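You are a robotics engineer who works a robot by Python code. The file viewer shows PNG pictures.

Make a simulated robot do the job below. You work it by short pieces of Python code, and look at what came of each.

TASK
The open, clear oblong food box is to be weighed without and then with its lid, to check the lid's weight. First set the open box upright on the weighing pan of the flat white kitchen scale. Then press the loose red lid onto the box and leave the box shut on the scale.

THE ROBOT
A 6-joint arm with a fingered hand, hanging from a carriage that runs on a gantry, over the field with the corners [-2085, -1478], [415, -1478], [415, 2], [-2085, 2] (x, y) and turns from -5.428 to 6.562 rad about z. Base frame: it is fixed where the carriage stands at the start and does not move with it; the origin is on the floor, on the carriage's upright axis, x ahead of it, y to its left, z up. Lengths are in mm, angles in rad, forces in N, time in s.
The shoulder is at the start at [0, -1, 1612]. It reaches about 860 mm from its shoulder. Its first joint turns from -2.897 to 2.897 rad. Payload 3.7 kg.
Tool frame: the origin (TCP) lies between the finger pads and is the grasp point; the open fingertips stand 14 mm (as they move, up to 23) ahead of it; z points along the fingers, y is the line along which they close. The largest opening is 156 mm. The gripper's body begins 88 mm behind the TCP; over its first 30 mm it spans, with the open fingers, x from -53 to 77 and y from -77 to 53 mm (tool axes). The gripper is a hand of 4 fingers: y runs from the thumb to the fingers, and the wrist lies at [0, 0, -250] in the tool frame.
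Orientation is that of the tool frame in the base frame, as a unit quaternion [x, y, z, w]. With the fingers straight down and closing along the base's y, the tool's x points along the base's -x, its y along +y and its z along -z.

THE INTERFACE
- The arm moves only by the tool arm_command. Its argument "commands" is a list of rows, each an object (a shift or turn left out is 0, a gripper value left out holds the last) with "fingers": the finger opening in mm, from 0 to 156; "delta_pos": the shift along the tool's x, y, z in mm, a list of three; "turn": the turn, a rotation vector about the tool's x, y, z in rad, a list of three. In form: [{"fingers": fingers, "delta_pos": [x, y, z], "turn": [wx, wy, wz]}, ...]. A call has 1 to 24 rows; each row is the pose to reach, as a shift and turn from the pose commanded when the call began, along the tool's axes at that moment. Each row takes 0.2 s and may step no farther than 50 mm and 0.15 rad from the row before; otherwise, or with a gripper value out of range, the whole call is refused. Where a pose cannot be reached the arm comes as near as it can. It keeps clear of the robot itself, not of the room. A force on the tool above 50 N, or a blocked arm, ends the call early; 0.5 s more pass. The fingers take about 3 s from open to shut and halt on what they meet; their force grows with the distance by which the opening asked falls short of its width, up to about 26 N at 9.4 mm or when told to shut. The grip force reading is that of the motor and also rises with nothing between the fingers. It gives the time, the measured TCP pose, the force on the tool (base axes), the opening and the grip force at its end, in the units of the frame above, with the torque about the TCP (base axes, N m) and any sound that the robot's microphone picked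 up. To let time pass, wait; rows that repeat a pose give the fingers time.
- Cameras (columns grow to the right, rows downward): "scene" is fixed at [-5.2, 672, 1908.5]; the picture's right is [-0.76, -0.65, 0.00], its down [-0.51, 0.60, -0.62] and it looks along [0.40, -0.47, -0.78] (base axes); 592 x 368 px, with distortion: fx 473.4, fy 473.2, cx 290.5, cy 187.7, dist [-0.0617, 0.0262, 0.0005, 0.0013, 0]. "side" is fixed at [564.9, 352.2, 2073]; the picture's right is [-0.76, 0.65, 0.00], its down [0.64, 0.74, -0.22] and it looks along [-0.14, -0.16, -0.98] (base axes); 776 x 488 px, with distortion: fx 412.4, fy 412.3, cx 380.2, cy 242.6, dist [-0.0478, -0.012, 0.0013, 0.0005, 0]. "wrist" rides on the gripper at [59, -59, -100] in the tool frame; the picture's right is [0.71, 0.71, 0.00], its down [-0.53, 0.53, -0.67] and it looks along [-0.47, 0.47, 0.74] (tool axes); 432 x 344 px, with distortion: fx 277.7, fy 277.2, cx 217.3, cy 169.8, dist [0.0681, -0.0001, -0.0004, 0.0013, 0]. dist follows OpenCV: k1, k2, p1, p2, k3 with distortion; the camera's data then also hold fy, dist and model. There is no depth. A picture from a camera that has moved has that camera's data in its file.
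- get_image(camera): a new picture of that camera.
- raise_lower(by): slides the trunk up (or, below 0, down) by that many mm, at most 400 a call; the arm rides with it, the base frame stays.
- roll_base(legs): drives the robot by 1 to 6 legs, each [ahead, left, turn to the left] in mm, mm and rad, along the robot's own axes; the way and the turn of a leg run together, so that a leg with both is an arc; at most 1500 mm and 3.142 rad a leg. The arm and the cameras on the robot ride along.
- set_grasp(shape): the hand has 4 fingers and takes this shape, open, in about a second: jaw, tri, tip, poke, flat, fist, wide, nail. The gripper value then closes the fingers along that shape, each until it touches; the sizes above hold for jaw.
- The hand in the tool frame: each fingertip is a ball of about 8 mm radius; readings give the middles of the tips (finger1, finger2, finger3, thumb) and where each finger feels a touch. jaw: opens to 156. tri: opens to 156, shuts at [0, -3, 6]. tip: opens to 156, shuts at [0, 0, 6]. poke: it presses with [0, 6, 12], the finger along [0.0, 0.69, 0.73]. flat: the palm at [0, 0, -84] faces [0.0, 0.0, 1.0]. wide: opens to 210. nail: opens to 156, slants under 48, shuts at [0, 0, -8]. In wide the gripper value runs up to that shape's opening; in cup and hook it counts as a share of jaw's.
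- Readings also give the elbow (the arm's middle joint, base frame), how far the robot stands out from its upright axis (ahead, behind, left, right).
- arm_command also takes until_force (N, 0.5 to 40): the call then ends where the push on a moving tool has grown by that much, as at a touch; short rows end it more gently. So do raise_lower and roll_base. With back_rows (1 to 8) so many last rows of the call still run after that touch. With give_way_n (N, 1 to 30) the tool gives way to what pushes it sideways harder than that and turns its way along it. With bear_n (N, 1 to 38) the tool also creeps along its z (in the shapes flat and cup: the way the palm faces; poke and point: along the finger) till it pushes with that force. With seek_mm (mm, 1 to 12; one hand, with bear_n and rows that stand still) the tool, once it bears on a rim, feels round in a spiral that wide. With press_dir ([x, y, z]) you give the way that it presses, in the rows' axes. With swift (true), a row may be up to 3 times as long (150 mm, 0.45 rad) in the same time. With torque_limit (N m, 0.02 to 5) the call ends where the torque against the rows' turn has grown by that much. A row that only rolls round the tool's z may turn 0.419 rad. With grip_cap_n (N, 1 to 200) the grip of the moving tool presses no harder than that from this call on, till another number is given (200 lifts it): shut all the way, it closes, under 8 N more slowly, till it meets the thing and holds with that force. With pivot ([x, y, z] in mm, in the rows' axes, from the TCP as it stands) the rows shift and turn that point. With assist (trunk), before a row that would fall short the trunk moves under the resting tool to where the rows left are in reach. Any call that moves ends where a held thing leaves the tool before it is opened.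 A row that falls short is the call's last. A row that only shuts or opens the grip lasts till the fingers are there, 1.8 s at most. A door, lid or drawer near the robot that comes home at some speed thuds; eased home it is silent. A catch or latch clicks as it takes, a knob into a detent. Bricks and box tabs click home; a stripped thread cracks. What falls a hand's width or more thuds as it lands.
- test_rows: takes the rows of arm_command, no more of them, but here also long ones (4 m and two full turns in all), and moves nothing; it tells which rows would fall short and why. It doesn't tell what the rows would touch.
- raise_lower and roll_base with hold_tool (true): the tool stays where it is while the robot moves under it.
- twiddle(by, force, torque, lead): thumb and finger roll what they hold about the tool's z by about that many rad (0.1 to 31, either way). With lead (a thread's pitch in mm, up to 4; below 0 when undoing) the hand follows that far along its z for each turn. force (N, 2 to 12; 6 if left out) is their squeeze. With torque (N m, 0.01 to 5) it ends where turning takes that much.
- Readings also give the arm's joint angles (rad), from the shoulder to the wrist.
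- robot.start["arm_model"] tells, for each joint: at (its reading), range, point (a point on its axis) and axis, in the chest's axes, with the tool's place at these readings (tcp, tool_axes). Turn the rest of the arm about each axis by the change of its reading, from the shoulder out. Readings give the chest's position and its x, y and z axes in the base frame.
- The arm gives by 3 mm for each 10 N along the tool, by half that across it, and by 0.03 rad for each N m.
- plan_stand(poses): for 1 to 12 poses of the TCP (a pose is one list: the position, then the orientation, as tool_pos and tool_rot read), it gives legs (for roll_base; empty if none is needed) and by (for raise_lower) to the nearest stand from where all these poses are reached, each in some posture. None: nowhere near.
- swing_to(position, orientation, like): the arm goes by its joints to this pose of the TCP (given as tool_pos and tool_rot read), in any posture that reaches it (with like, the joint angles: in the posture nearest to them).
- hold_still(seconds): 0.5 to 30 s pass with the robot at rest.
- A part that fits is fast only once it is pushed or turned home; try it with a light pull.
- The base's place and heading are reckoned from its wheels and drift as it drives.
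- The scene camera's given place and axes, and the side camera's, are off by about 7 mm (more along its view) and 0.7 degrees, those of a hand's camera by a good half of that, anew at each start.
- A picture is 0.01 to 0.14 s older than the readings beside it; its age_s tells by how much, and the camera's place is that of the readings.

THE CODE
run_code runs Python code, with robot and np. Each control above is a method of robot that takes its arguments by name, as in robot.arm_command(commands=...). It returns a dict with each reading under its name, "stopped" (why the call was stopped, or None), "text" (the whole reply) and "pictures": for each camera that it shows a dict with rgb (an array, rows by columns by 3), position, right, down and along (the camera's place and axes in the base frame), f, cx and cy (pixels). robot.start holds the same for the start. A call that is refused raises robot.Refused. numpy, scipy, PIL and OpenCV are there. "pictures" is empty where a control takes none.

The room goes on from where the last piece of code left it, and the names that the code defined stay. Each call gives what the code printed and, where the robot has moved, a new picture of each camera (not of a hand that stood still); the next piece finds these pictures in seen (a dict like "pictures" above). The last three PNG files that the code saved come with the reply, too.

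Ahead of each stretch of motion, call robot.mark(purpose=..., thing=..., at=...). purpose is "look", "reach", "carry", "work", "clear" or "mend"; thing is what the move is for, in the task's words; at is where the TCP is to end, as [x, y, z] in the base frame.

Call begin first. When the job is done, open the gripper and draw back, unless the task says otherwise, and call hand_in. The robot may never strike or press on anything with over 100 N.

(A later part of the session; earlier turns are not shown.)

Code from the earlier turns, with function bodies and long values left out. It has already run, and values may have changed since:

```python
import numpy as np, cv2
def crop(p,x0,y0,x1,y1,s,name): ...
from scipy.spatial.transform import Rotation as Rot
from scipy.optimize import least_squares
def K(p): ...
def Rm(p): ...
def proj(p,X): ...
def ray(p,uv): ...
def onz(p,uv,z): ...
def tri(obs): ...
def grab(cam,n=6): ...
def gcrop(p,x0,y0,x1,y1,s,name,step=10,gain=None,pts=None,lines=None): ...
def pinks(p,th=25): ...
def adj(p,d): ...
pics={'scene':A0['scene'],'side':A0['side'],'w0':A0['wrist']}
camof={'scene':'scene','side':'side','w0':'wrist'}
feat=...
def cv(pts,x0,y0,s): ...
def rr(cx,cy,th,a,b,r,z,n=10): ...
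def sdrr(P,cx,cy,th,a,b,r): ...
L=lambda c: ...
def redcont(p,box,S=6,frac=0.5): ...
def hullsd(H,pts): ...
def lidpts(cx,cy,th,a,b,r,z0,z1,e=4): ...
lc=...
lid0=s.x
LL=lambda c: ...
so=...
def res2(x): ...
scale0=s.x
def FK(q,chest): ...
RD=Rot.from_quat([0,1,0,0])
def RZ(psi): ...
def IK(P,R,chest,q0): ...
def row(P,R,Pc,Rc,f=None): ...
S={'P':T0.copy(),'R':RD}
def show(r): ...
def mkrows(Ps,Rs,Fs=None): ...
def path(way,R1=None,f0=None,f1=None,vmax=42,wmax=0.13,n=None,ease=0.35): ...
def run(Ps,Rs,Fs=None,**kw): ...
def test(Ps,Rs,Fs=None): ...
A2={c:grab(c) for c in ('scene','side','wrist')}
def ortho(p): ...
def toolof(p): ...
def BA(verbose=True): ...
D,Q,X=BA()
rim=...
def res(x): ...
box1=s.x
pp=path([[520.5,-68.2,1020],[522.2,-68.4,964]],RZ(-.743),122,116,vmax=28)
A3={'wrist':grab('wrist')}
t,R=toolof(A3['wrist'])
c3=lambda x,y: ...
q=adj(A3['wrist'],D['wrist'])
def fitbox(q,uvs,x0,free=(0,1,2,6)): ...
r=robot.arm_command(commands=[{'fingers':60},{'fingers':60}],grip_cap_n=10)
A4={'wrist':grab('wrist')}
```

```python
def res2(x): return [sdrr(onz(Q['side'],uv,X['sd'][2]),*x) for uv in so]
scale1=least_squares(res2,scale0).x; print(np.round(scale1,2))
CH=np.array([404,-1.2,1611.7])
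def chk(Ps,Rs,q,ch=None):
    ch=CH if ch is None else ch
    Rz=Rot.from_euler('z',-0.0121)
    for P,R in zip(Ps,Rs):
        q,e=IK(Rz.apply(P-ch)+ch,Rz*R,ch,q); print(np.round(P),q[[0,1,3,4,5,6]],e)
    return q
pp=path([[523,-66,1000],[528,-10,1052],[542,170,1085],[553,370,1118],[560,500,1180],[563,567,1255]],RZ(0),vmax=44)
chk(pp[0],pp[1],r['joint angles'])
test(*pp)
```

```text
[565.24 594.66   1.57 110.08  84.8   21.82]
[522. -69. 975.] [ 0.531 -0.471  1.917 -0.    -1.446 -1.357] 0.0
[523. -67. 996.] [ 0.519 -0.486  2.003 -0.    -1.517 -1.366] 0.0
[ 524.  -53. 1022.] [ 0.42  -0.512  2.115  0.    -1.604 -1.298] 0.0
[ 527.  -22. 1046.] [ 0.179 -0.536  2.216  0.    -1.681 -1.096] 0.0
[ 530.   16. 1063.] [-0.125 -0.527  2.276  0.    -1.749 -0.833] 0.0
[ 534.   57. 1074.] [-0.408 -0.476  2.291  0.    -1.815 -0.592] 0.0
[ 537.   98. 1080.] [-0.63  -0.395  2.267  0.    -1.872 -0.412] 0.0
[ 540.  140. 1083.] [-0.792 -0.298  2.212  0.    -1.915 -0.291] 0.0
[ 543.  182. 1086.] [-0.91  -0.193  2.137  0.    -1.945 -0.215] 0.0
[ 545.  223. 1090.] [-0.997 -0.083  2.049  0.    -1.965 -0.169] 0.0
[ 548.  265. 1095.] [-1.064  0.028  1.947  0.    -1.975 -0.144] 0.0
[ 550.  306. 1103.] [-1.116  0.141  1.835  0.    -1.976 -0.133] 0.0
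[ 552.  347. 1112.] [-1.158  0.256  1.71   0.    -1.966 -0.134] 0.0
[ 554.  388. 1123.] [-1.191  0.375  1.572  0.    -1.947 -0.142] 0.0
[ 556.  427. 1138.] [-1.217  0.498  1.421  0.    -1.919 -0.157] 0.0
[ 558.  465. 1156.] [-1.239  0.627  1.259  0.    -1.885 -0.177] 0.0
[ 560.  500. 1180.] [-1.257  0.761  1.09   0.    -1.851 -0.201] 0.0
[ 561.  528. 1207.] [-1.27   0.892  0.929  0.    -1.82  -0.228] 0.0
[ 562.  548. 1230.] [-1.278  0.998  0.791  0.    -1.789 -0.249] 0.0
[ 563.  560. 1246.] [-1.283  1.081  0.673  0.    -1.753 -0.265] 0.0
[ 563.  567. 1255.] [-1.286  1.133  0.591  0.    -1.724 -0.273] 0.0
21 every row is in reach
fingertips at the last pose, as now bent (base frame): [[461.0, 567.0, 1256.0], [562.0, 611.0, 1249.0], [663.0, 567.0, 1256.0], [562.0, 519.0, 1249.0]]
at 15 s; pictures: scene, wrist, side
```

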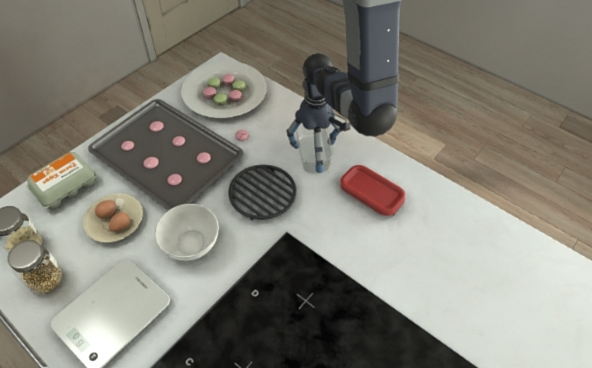

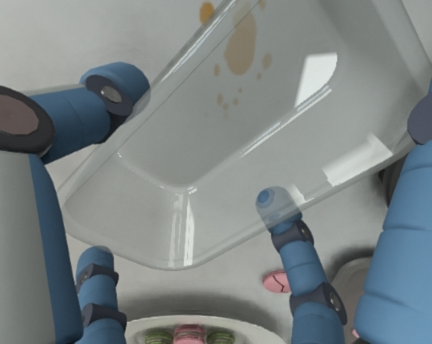

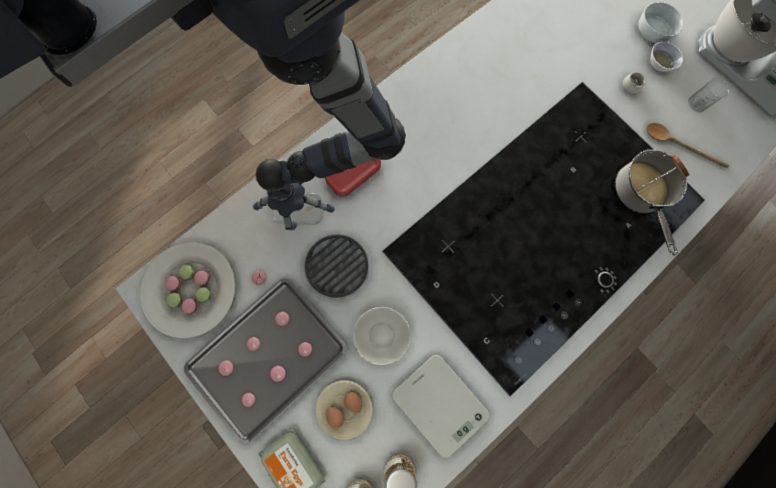

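```python
robot.mark(purpose='carry',thing='the open, clear oblong food box',at=[563,567,979])
r=run(*pp)
A5={c:grab(c) for c in ('scene','side','wrist')}
t,R=toolof(A5['wrist']); print(np.round(t,1),np.round((R*RD.inv()).as_rotvec(),4))
gcrop(A5['wrist'],0,0,432,344,3,'a.png',step=20)
```

```text
time: 19.4
tool_pos: [561.6, 568.3, 1252.8]
tool_rot: [0.001, 1.0, -0.003, -0.001]
wrist_force: [-1.0, 0.4, 0.2]
wrist_torque: [-0.01, 0.01, 0.01]
opening: 75.5
grasp_force: 9.8
shape: tip
fingertips: [[94.1, 0.1, 3.0], [0.4, 43.5, 6.0], [-92.2, -0.2, 4.7], [0.5, -48.0, 6.3]]
touch: [[83.3, 0.3, -9.7], [0.5, 39.2, 4.2], [-80.1, -0.1, -13.2], [0.6, -45.8, -5.7]]
joint angles: [-1.288, 1.145, 0.0, 0.555, -0.002, -1.703, -0.267]
elbow: [490.4, 311.1, 1503.8]
joints allow a turn about the tool's z of: [3.316, -2.793]
trunk travel left (down, up): [-679.0, 0.0]
robot x, y, heading: [403.5, -4.8, 0.013]
stands out: [290.0, 94.0, 646.0, 94.0]
chest position: [404.1, -1.1, 1611.7]
chest axes: [[0.9999, 0.0121, 0.0], [-0.0121, 0.9999, 0.0001], [0.0, -0.0001, 1.0]]
[ 563.6  567.8 1255.2] [-0.003   0.0024  0.0002]
at 19 s; pictures: scene, wrist, side, a.png
```

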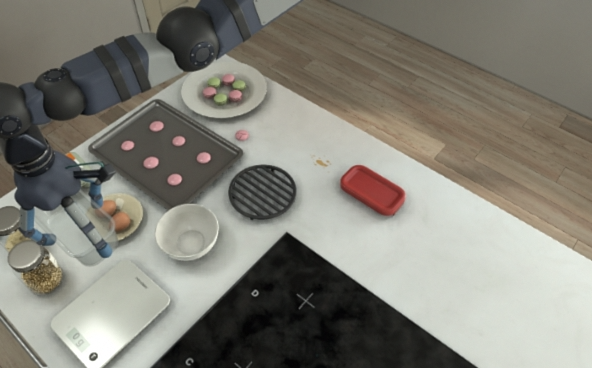

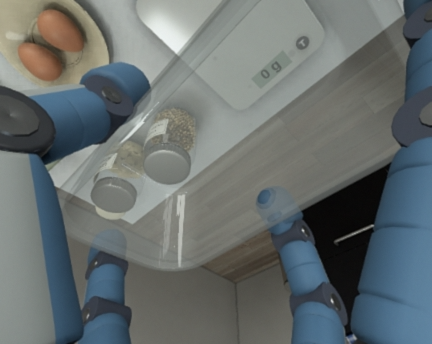

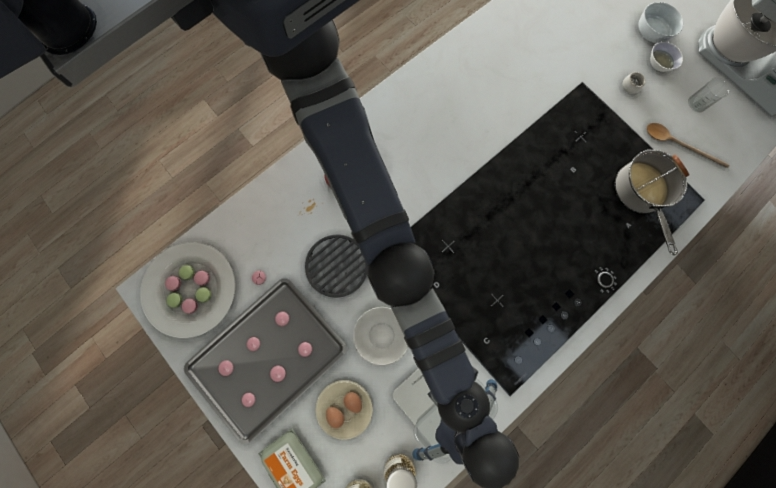

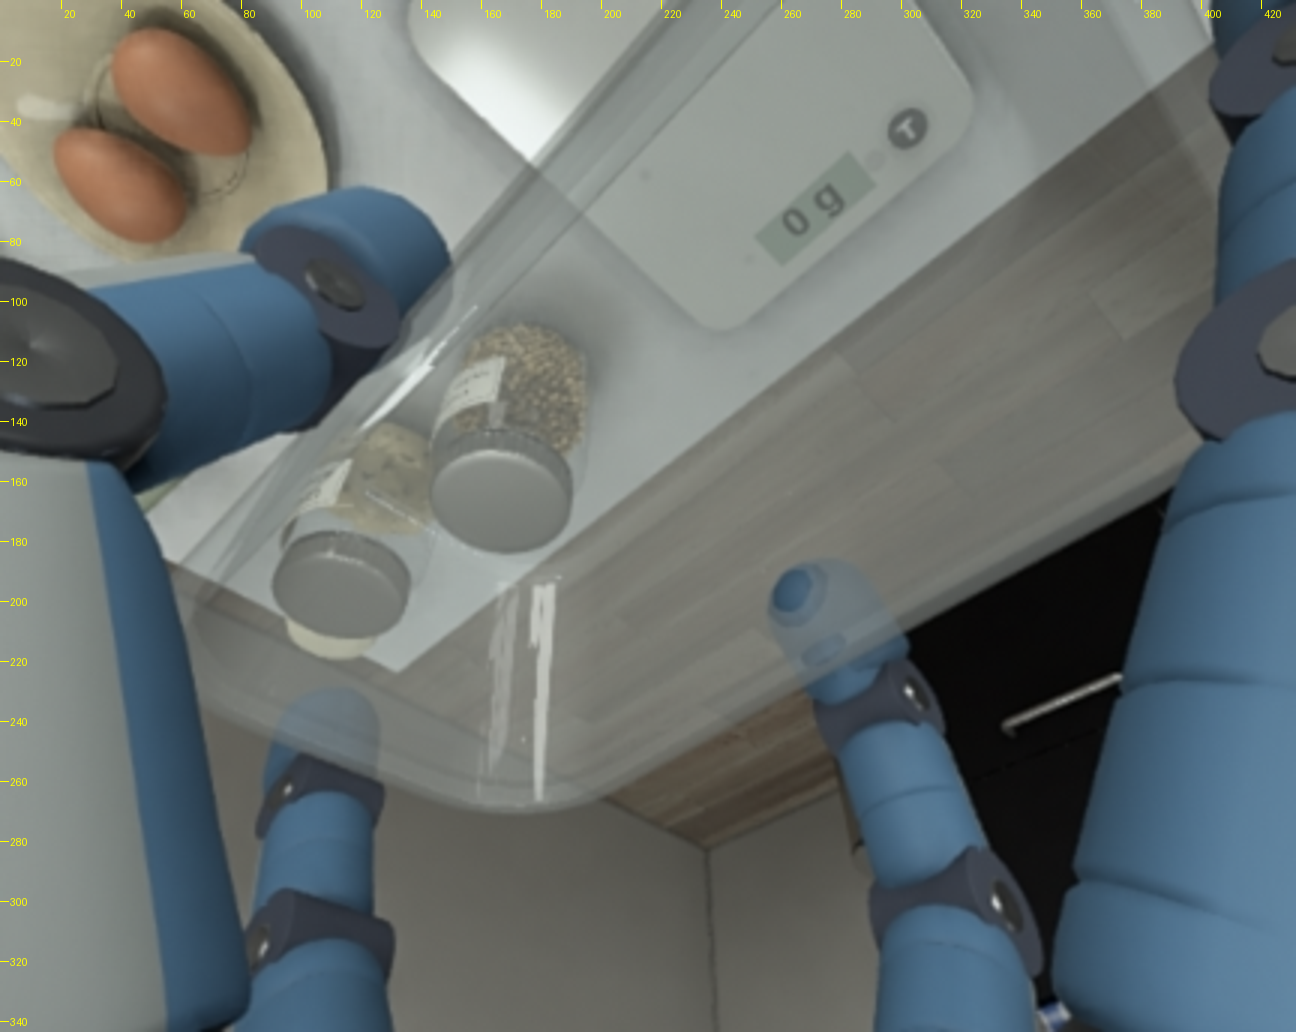

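```python
q=adj(A5['wrist'],D['wrist'])
pics['w5']=A5['wrist'];camof['w5']='wrist'
feat['sT']['w5']=c3(908,128.5);feat['sd']['w5']=c3(645,174)
for n in('sT','sd'): print(n,np.round(X[n],1),np.round(onz(q,feat[n]['w5'],X[n][2]),1))
r=robot.raise_lower(by=-258); show(r)
A6={'wrist':grab('wrist')}
t,R=toolof(A6['wrist']); print(np.round(t,1),np.round((R*RD.inv()).as_rotvec(),4))
q=adj(A6['wrist'],D['wrist'])
gcrop(q,0,0,432,344,3,'a.png',step=20,lines=[proj(q,rr(*scale1,928.2))],pts=proj(q,[X['sT'],X['sd']]))
```

```text
sT [511.6 681.4 928.2] [512.3 687.9 928.2]
sd [613.4 608.3 928.2] [615.2 613.2 928.2]
time: 22.9
tool_pos: [562.7, 568.4, 995.9]
tool_rot: [0.002, 1.0, -0.002, 0.0]
wrist_force: [0.0, -0.5, -1.6]
wrist_torque: [0.04, -0.04, 0.02]
opening: 75.5
grasp_force: 9.8
shape: tip
fingertips: [[94.1, 0.1, 3.0], [0.4, 43.5, 6.0], [-92.2, -0.2, 4.7], [0.5, -48.0, 6.3]]
touch: [[83.0, -0.4, -10.7], [-0.1, 39.6, 4.9], [-80.1, 0.1, -13.2], [-0.4, -45.9, -5.6]]
joint angles: [-1.288, 1.143, 0.0, 0.569, 0.002, -1.716, -0.271]
elbow: [489.4, 311.9, 1241.3]
trunk travel left (down, up): [-421.0, 258.0]
robot x, y, heading: [403.6, -4.8, 0.013]
stands out: [290.0, 94.0, 646.0, 94.0]
chest position: [405.0, -0.9, 1351.9]
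chest axes: [[0.9999, 0.0121, 0.0], [-0.0121, 0.9999, 0.0001], [0.0, -0.0001, 1.0]]
[564.4 567.8 996.5] [-0.0014  0.0016 -0.0014]
at 23 s; pictures: scene, wrist, side, a.png
```

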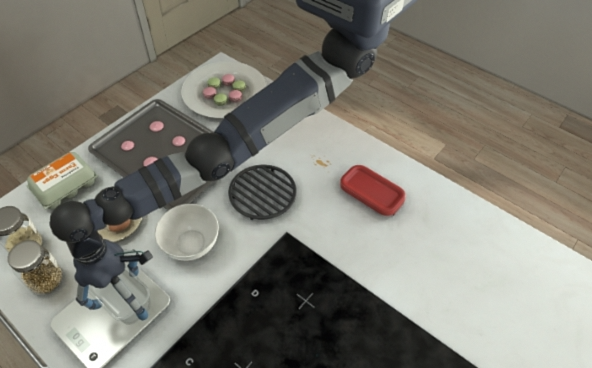

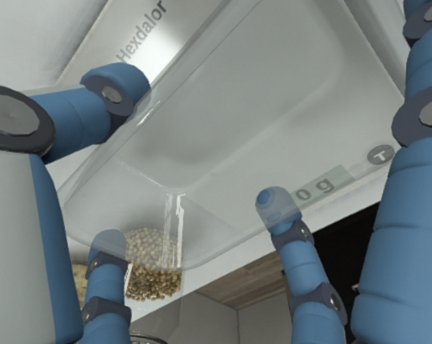

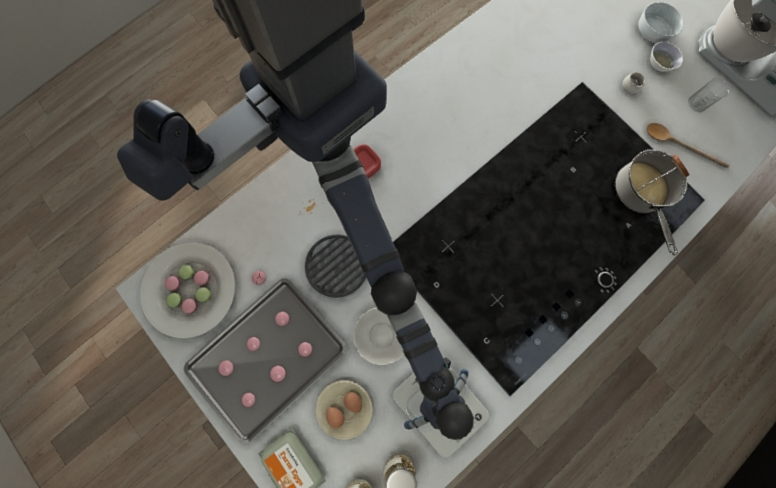

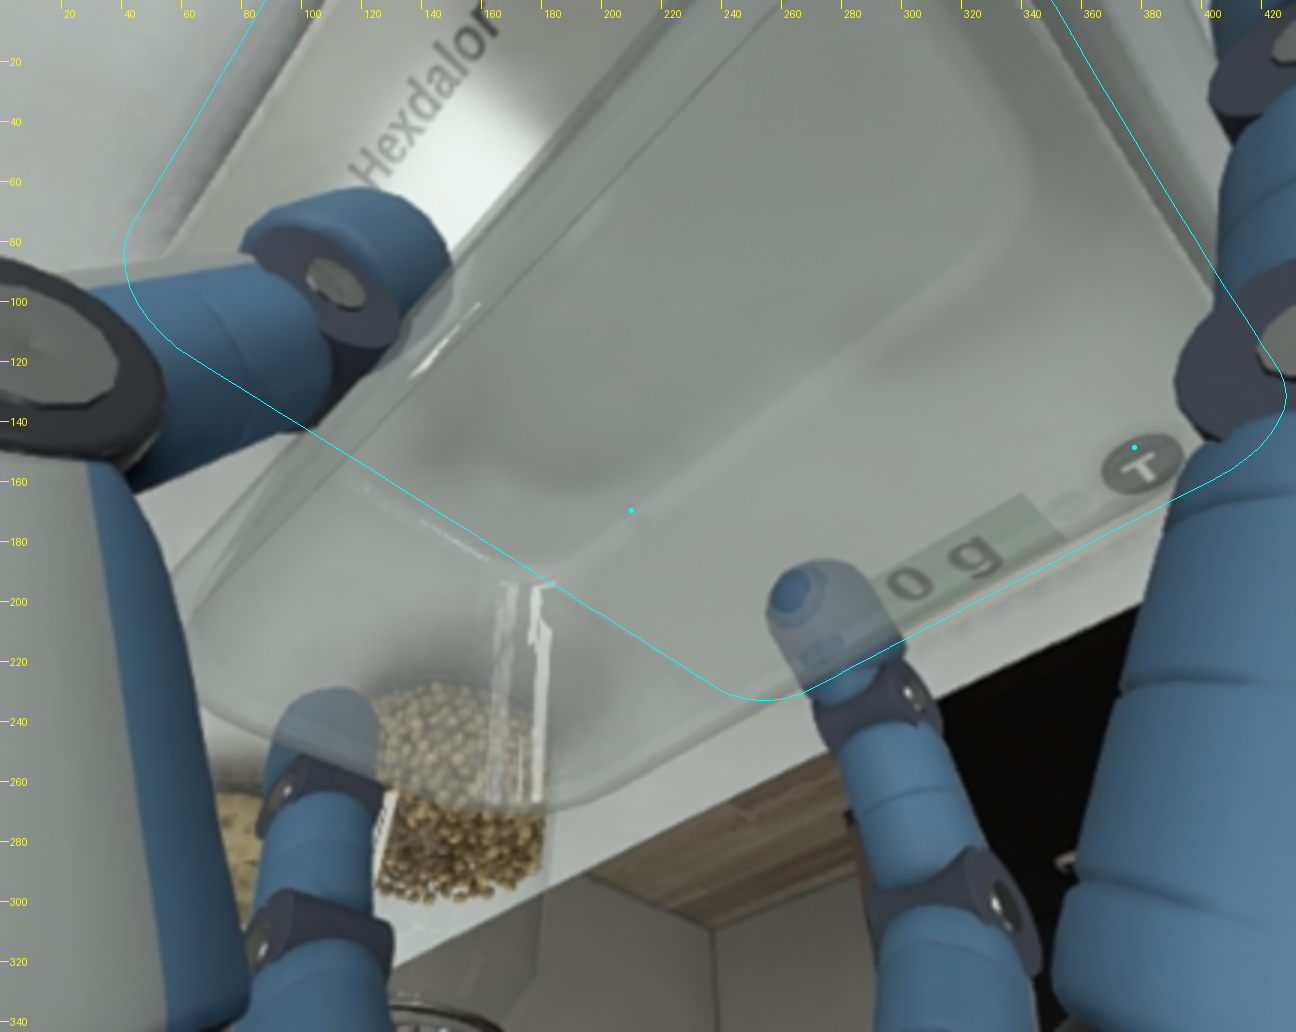

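```python
S['P']=np.array([563.3,567.7,996.3]); S['R']=RZ(0)
dz=[4,8,11,13,14.5,16,17.5,19,20.5,22,23.5]
Ps=[S['P']+[0.1*min(i+1,5),0.3*min(i+1,5),-d] for i,d in enumerate(dz)]
test(Ps,[RZ(0)]*len(Ps))
r=run(Ps,[RZ(0)]*len(Ps),until_force=2.5)
A7={'wrist':grab('wrist')}
t,R=toolof(A7['wrist']); print(np.round(t,1),np.round((R*RD.inv()).as_rotvec(),4))
gcrop(A7['wrist'],0,0,432,344,3,'a.png',step=20)
```

```text
11 every row is in reach
fingertips at the last pose, as now bent (base frame): [[469.0, 570.0, 969.0], [563.0, 614.0, 966.0], [656.0, 570.0, 968.0], [563.0, 522.0, 966.0]]
time: 25.4
tool_pos: [562.9, 571.1, 978.3]
tool_rot: [0.001, 1.0, 0.0, -0.001]
wrist_force: [0.2, 0.5, 0.1]
wrist_torque: [0.06, 0.08, -0.05]
opening: 75.6
grasp_force: 10.2
shape: tip
fingertips: [[94.1, 0.1, 3.0], [0.4, 43.5, 6.0], [-92.2, -0.2, 4.7], [0.5, -48.0, 6.3]]
touch: [[81.3, 0.1, -11.2], [0.7, 38.5, 4.8], [-80.3, 0.5, -12.1], [-0.8, -46.1, -5.8]]
joint angles: [-1.29, 1.164, 0.0, 0.461, 0.026, -1.625, -0.291]
elbow: [491.7, 310.3, 1249.6]
joints allow a turn about the tool's z of: [3.491, -2.967]
trunk travel left (down, up): [-419.0, 260.0]
robot x, y, heading: [403.5, -4.8, 0.013]
stands out: [290.0, 94.0, 647.0, 94.0]
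chest position: [404.9, -0.9, 1351.9]
chest axes: [[0.9999, 0.0121, -0.0001], [-0.0121, 0.9999, 0.0001], [0.0001, -0.0001, 1.0]]
stopped in row 10: the force on the tool changed by as much as was asked; the commanded pose now lies on the row's line, as far along as the tool got
[563.5 570.  979.7] [ 0.0001  0.001  -0.0014]
at 25 s; pictures: scene, wrist, side, a.png
```

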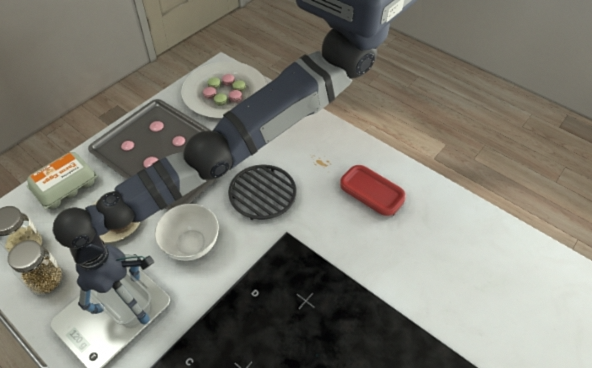

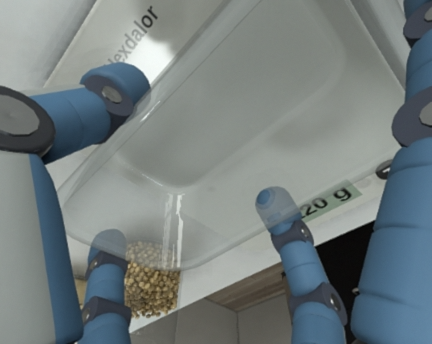

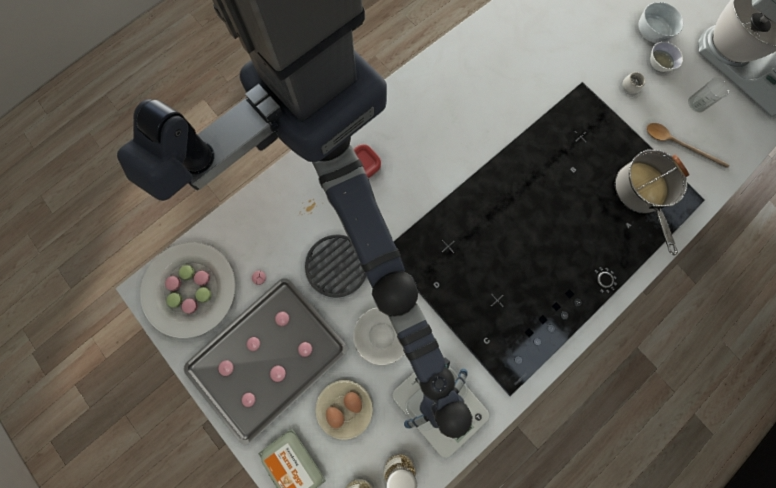

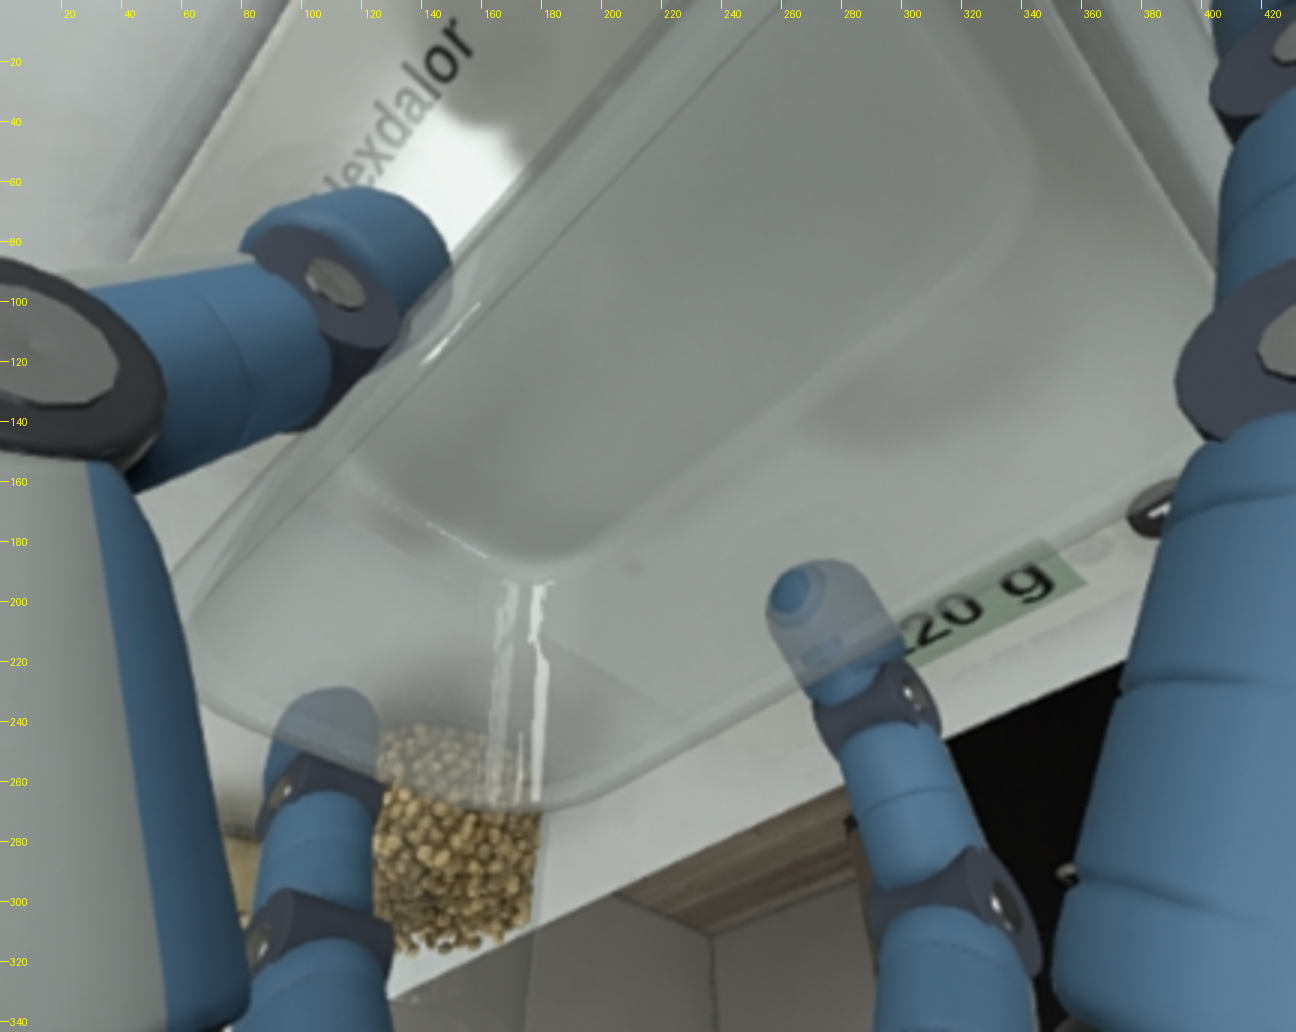

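```python
robot.mark(purpose='clear',thing='the open, clear oblong food box',at=[563,570,1240])
r=robot.arm_command(commands=[{'fingers':122},{'fingers':122}]); show(r)
A8={c:grab(c) for c in ('scene','side','wrist')}
t,R=toolof(A8['wrist']); print(np.round(t,1),np.round((R*RD.inv()).as_rotvec(),4))
gcrop(A8['wrist'],0,0,432,344,3,'a.png',step=20,gain=(60,200))
```

```text
time: 27.4
tool_pos: [563.2, 570.7, 978.2]
tool_rot: [0.001, 1.0, -0.001, 0.0]
wrist_force: [0.6, -0.2, 0.1]
mean force: [0.01, -0.11, 0.18]
wrist_torque: [-0.02, 0.0, 0.02]
opening: 122.9
grasp_force: 0.1
shape: tip
fingertips: [[114.4, 0.0, -10.7], [0.7, 68.6, 8.0], [-114.3, -0.3, -11.7], [-0.1, -68.4, 5.5]]
joint angles: [-1.288, 1.164, 0.0, 0.459, 0.003, -1.625, -0.272]
elbow: [492.8, 315.3, 1250.9]
joints allow a turn about the tool's z of: [3.491, -2.967]
trunk travel left (down, up): [-419.0, 260.0]
robot x, y, heading: [403.5, -4.8, 0.013]
stands out: [291.0, 94.0, 654.0, 94.0]
chest position: [404.9, -1.0, 1351.9]
chest axes: [[0.9999, 0.0121, 0.0], [-0.0121, 0.9999, 0.0], [0.0, 0.0, 1.0]]
[563.8 569.6 979.6] [-0.0015  0.0001 -0.002 ]
at 27 s; pictures: scene, wrist, side, a.png
```

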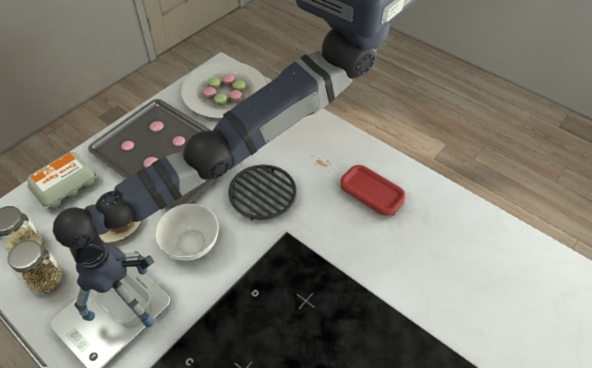

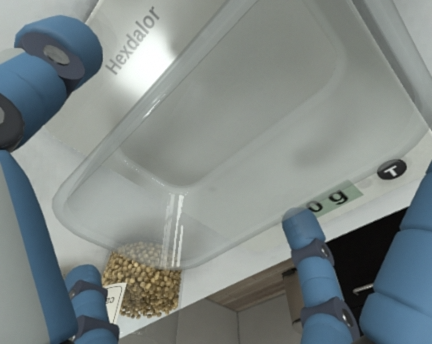

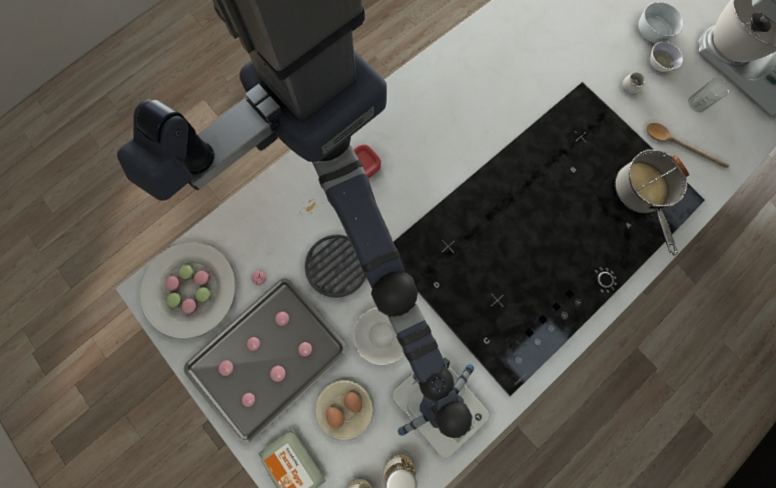

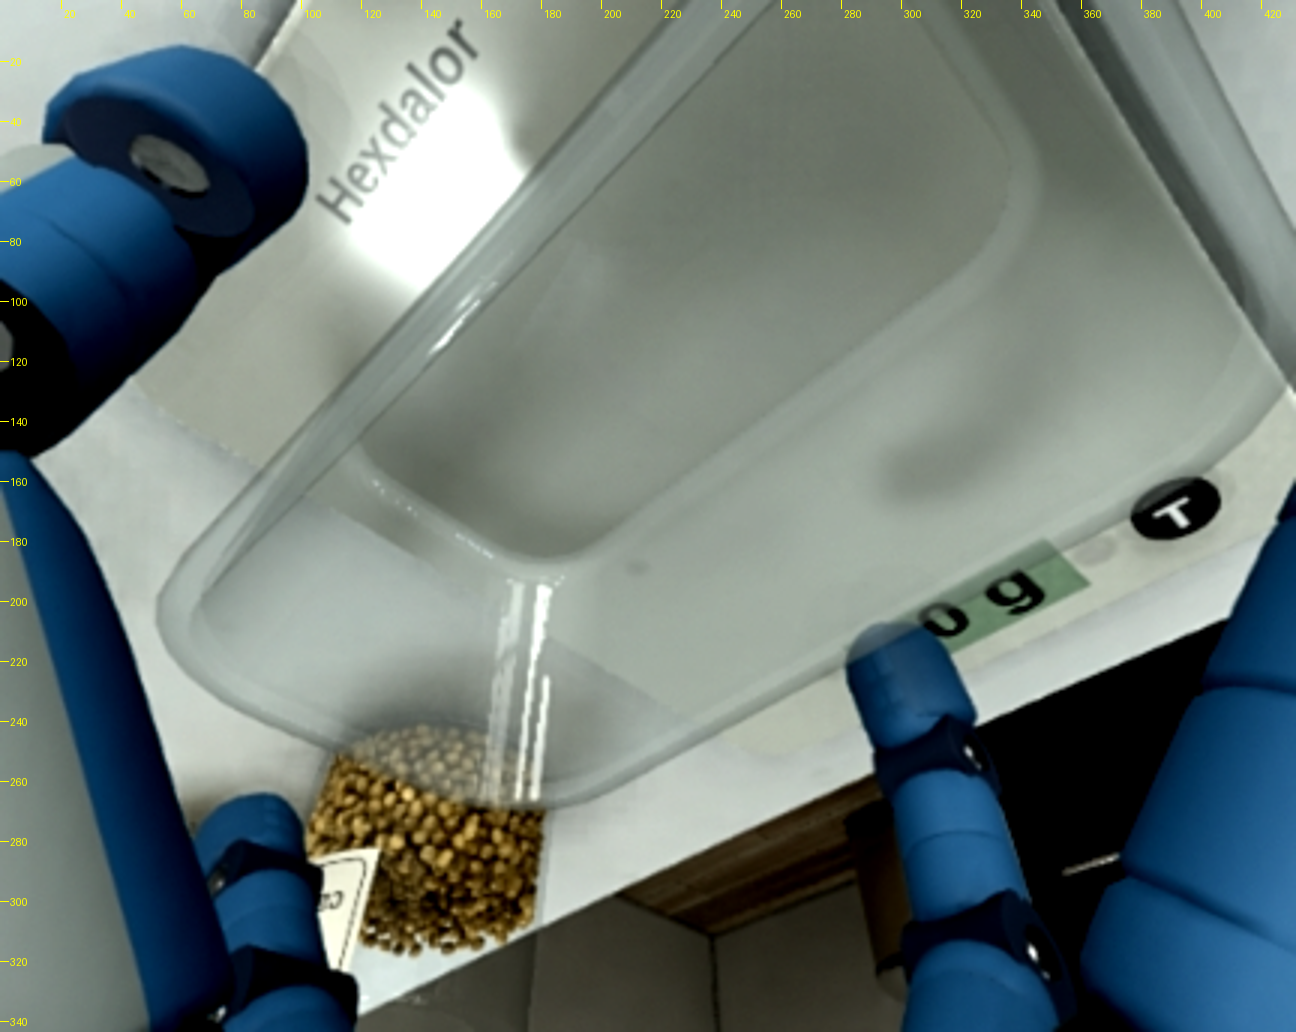

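```python
rim['w8']=cv([(675,0),(560,130),(420,293),(280,452),(190,550),(160,590),(157,625),(175,665),(230,705),(330,752),(450,798),(530,810),(600,797),(700,742),(830,672),(1100,532),(1220,462),(1275,400),(1296,235),(1240,118),(1183,0)],0,0,3)
q8=adj(A8['wrist'],D['wrist'])
x0=np.array([563,570,0,81.3,46.2,27.5,986])
bx,e=fitbox(q8,rim['w8'],x0); print(np.round(bx,3),e)
bx2,e=fitbox(q8,rim['w8'],x0,(0,1,2,3,5,6)); print(np.round(bx2,3),e)
gcrop(q8,0,0,432,344,3,'a.png',step=20,gain=(60,200),lines=[proj(q8,rr(*bx2))])
r=robot.raise_lower(by=260); show(r)
A9={c:grab(c) for c in ('scene','side','wrist')}
t,R=toolof(A9['wrist']); print(np.round(t,1),np.round((R*RD.inv()).as_rotvec(),4))
gcrop(A9['wrist'],110,0,350,130,5,'b.png',step=20)
```

```text
[ 5.65099e+02  5.68877e+02 -1.00000e-03  8.13000e+01  4.62000e+01
  2.75000e+01  9.87905e+02] [-0.6 -0.3 -0.4 -0.6 -0.6 -0.5 -0.1  0.7  0.4  1.3 -0.1  0.  -0.4 -1.
 -0.9 -0.5  0.  -0.1  0.2  0.6  0.8]
[ 5.65960e+02  5.69570e+02 -2.00000e-03  8.29900e+01  4.62000e+01
  2.75510e+01  9.86708e+02] [-0.   0.3  0.1 -0.1 -0.1 -0.2 -0.1  0.4 -0.2  0.7 -0.7  0.   0.2 -0.3
 -0.2  0.2  0.4 -0.1 -0.4  0.1  0.2]
time: 31.9
tool_pos: [562.4, 568.8, 1238.0]
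tool_rot: [0.001, 1.0, -0.001, 0.0]
wrist_force: [-0.3, 0.2, 0.6]
wrist_torque: [0.03, -0.02, 0.0]
opening: 122.9
grasp_force: 0.1
shape: tip
fingertips: [[114.4, 0.0, -10.7], [0.7, 68.6, 8.0], [-114.3, -0.3, -11.7], [-0.1, -68.4, 5.5]]
joint angles: [-1.286, 1.159, 0.0, 0.475, 0.003, -1.635, -0.272]
elbow: [490.6, 311.4, 1505.8]
trunk travel left (down, up): [-679.0, 0.0]
robot x, y, heading: [403.5, -4.8, 0.013]
stands out: [292.0, 94.0, 654.0, 94.0]
chest position: [404.7, -1.5, 1609.3]
chest axes: [[0.9999, 0.0121, 0.0], [-0.0121, 0.9999, 0.0], [0.0, 0.0, 1.0]]
[ 564.8  568.4 1238.1] [-0.0026  0.0003 -0.0022]
at 32 s; pictures: scene, wrist, side, a.png, b.png
```

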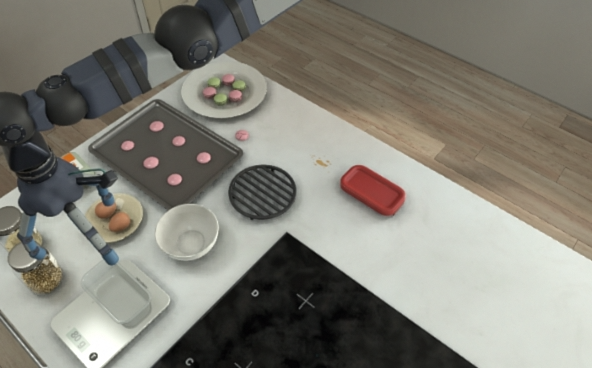

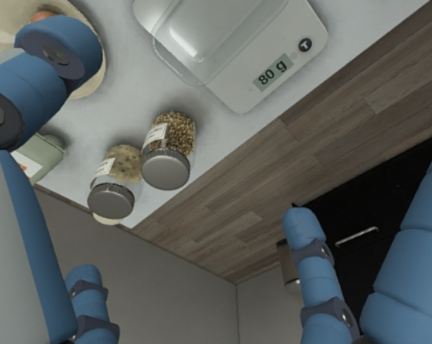

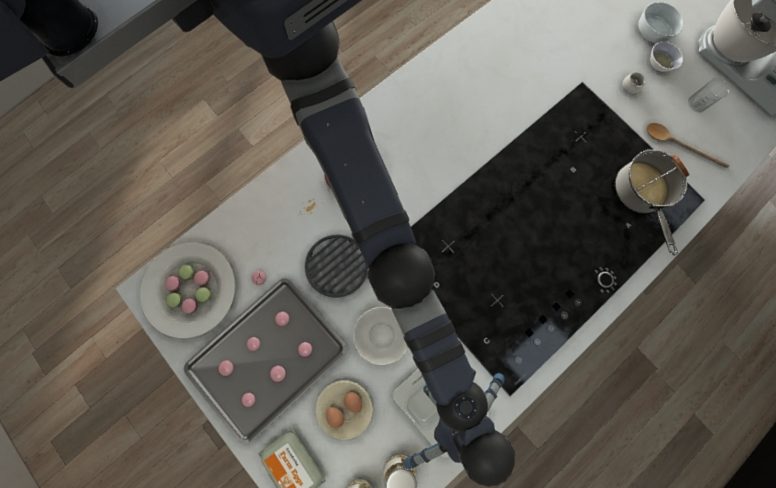

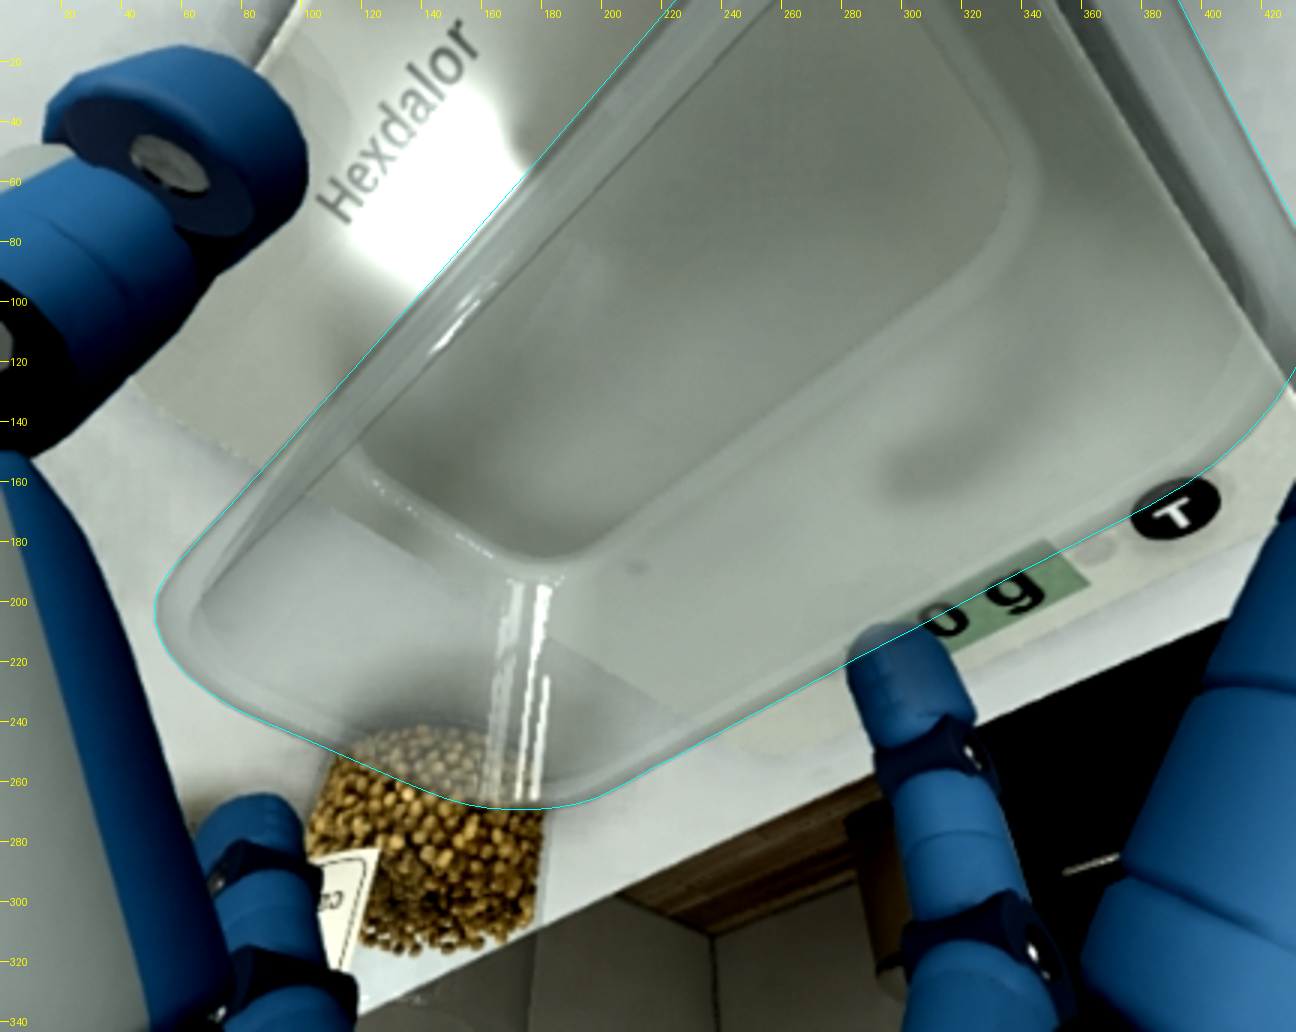

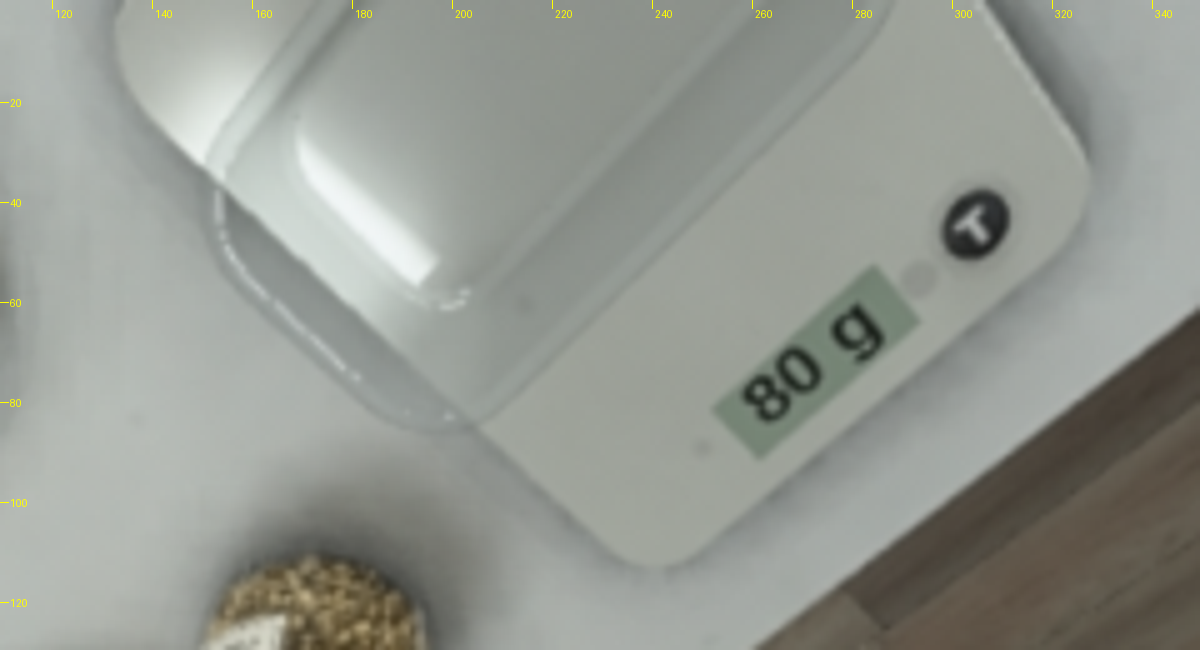

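```python
Qs={'scene':Q['scene'],'side':Q['side'],'wrist':Q['w0']}
def numjac(f,hs): return lambda x:np.array([(f(x+np.eye(len(hs))[i]*h)-f(x-np.eye(len(hs))[i]*h))/(2*h) for i,h in enumerate(hs)]).T
def res(x): return np.concatenate([hullsd(proj(Qs[c],lidpts(*x)),lc[c]) for c in lc])
s=least_squares(res,lid0,loss='soft_l1',x_scale=[1,1,.01,1,1,1,1,1],jac=numjac(res,[.2,.2,.002,.2,.2,.2,.2,.2])); lid1=s.x; print(np.round(lid1,3),np.std(s.fun))
S['P']=np.array([563.3,569.3,1238.5]); S['R']=RZ(0)
AX=np.array([404.3,-1.2])
from scipy.interpolate import PchipInterpolator
def polar_path(keys,vmax=44,ease=.3):
    keys=np.array(keys,float) # r, bearing, z
    d=np.r_[0,np.cumsum(np.hypot(np.diff(keys[:,0]),np.diff(keys[:,2])))]
    f=PchipInterpolator(d,keys); k=f(np.linspace(0,d[-1],600))
    PP=np.c_[AX[0]+k[:,0]*np.cos(k[:,1]),AX[1]+k[:,0]*np.sin(k[:,1]),k[:,2]]
    L=np.r_[0,np.cumsum(np.linalg.norm(np.diff(PP,axis=0),axis=1))]
    def prof(n):
        t=(np.arange(n)+.5)/n; v=np.minimum(1,np.minimum(t,1-t)/(ease*.6)+.15); return np.cumsum(v)/v.sum(),v.max()/v.sum()
    n=1
    while prof(n)[1]*L[-1]>vmax: n+=1
    s,_=prof(n)
    return np.array([np.interp(s*L[-1],L,PP[:,k]) for k in range(3)]).T
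def pol(P,back=False):
    d=np.array(P[:2])-AX
    return (-np.hypot(*d),np.arctan2(-d[1],-d[0]),P[2]) if back else (np.hypot(*d),np.arctan2(d[1],d[0]),P[2])
k0=pol(S['P']); k1=pol([lid1[0]+2,lid1[1]+1.5,990],True); print(k0,k1)
Ps=polar_path([k0,(480,1.29,1155),(330,1.22,1095),(180,1.0,1065),(60,k1[1]+.03,1046),(0,k1[1],1035),(-60,k1[1],1018),k1])
Rs=[RZ(0)]*len(Ps)
chk(Ps,Rs,r['joint angles'])
test(Ps,Rs)
```

```text
[ 3.16440e+02 -6.03050e+01  1.00000e-03  8.49580e+01  4.81990e+01
  3.11540e+01  9.19981e+02  9.38131e+02] 0.2059579667266799
(np.float64(592.2425601052325), np.float64(1.298990836031193), np.float64(1238.5)) (np.float64(-103.39379636643083), np.float64(0.5909434610143971), 990)
[ 561.  561. 1230.] [-1.286  1.079  0.617  0.    -1.696 -0.273] 0.0
[ 557.  544. 1215.] [-1.286  0.965  0.805  0.    -1.77  -0.273] 0.0
[ 550.  518. 1194.] [-1.284  0.829  1.006  0.    -1.835 -0.275] 0.0
[ 543.  484. 1169.] [-1.28   0.683  1.203  0.    -1.887 -0.278] 0.0
[ 535.  448. 1149.] [-1.275  0.547  1.376  0.    -1.924 -0.284] 0.0
[ 529.  410. 1131.] [-1.264  0.419  1.528  0.    -1.947 -0.295] 0.0
[ 525.  371. 1115.] [-1.245  0.295  1.663  0.    -1.959 -0.313] 0.0
[ 520.  331. 1101.] [-1.222  0.174  1.786  0.    -1.96  -0.337] 0.0
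[ 516.  291. 1091.] [-1.193  0.053  1.899  0.    -1.952 -0.366] 0.0
[ 513.  249. 1082.] [-1.147 -0.066  2.     0.    -1.934 -0.411] 0.0
[ 510.  208. 1075.] [-1.088 -0.186  2.088  0.    -1.902 -0.471] 0.0
[ 505.  166. 1068.] [-1.017 -0.308  2.161  0.    -1.854 -0.542] 0.0
[ 497.  125. 1061.] [-0.922 -0.431  2.218  0.    -1.788 -0.637] 0.0
[ 489.   84. 1055.] [-0.778 -0.551  2.259  0.    -1.709 -0.78 ] 0.0
[ 468.   48. 1049.] [-0.642 -0.679  2.285  0.    -1.606 -0.917] 0.0
[ 436.   21. 1042.] [-0.588 -0.811  2.289 -0.    -1.478 -0.97 ] 0.0
[ 402.   -3. 1034.] [-0.661 -0.934  2.266 -0.    -1.332 -0.897] 0.0
[ 368.  -25. 1024.] [-0.583 -1.039  2.213 -0.    -1.174 -0.976] 0.0
[ 342.  -43. 1011.] [-0.581 -1.097  2.137 -0.    -1.04  -0.977] 0.0
[326. -54. 998.] [-0.581 -1.116  2.065 -0.    -0.95  -0.978] 0.0
[318. -59. 990.] [-0.581 -1.12   2.024 -0.    -0.904 -0.978] 0.0
21 every row is in reach
fingertips at the last pose, as now bent (base frame): [[205.0, -59.0, 1000.0], [319.0, 10.0, 982.0], [433.0, -59.0, 1000.0], [319.0, -128.0, 983.0]]
at 32 s; pictures: scene, wrist, side
```

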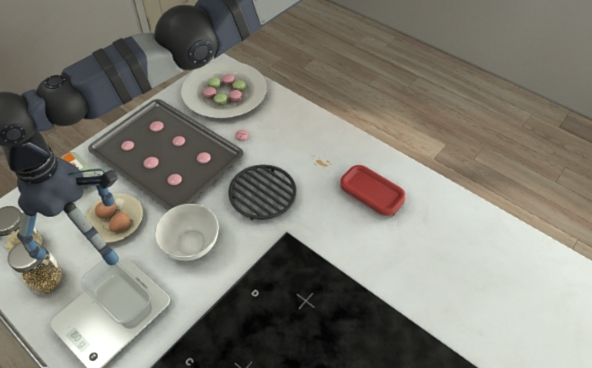

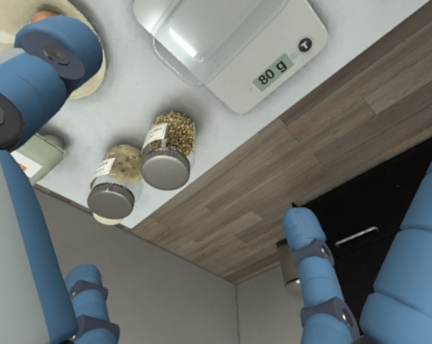

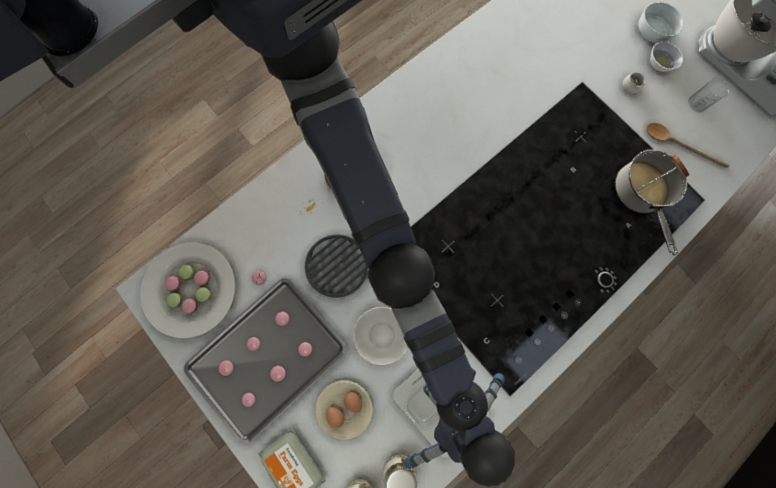

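```python
keys=[k0,(480,1.29,1155),(330,1.22,1095),(180,1.0,1065),(60,k1[1]+.03,1046),(0,k1[1],1035),(-60,k1[1],1018),k1]
best=None
for v in (40,42,44,46,48):
    for e in (.2,.25,.3,.35,.4):
        Pq=polar_path(keys,v,e)
        if len(Pq)>22: continue
        m=np.linalg.norm(Pq[:,:2]-AX,axis=1).min()
        if best is None or m>best[0]: best=(m,v,e,Pq)
print(best[:3]); Ps=best[3]; Rs=[RZ(0)]*len(Ps); Fs=[126]*len(Ps)
tr=robot.test_rows(commands=mkrows(Ps,Rs,Fs))['text']; print(tr)
assert 'every row' in tr
robot.mark(purpose='reach',thing='the loose red lid',at=[318,-59,934])
r=run(Ps,Rs,Fs)
A10={c:grab(c) for c in ('scene','side','wrist')}
t,R=toolof(A10['wrist']); print(np.round(t,1),np.round((R*RD.inv()).as_rotvec(),4))
q=adj(A10['wrist'],D['wrist'])
gcrop(q,0,0,432,344,3,'a.png',step=20,lines=[proj(q,rr(*lid1[:6],lid1[6])),proj(q,rr(*lid1[:6],lid1[7]-4))])
```

```text
(np.float64(21.87086675443841), 46, 0.25)
every row is in reach
fingertips at the last pose, as now bent (base frame): [[205.0, -59.0, 1000.0], [319.0, 10.0, 982.0], [433.0, -59.0, 1000.0], [319.0, -128.0, 983.0]]
time: 36.0
tool_pos: [319.4, -60.9, 986.3]
tool_rot: [0.001, 1.0, -0.001, 0.0]
wrist_force: [-0.3, 0.0, 0.1]
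wrist_torque: [0.01, -0.03, -0.02]
opening: 125.2
grasp_force: 0.0
shape: tip
fingertips: [[114.4, 0.0, -10.7], [-0.6, 69.5, 7.2], [-114.3, -0.3, -11.7], [-0.1, -70.9, 6.1]]
joint angles: [-0.599, -1.112, 0.0, 2.005, 0.002, -0.894, -0.96]
elbow: [167.1, -169.5, 1430.7]
joints allow a turn about the tool's z of: [4.014, -2.094]
trunk travel left (down, up): [-679.0, 0.0]
robot x, y, heading: [403.6, -4.8, 0.013]
stands out: [290.0, 318.0, 94.0, 236.0]
chest position: [405.3, -1.5, 1612.5]
chest axes: [[0.9999, 0.0121, 0.0], [-0.0121, 0.9999, 0.0], [0.0, 0.0, 1.0]]
[321.6 -61.3 988.8] [-0.     -0.001  -0.0018]
at 36 s; pictures: scene, wrist, side, a.png
```

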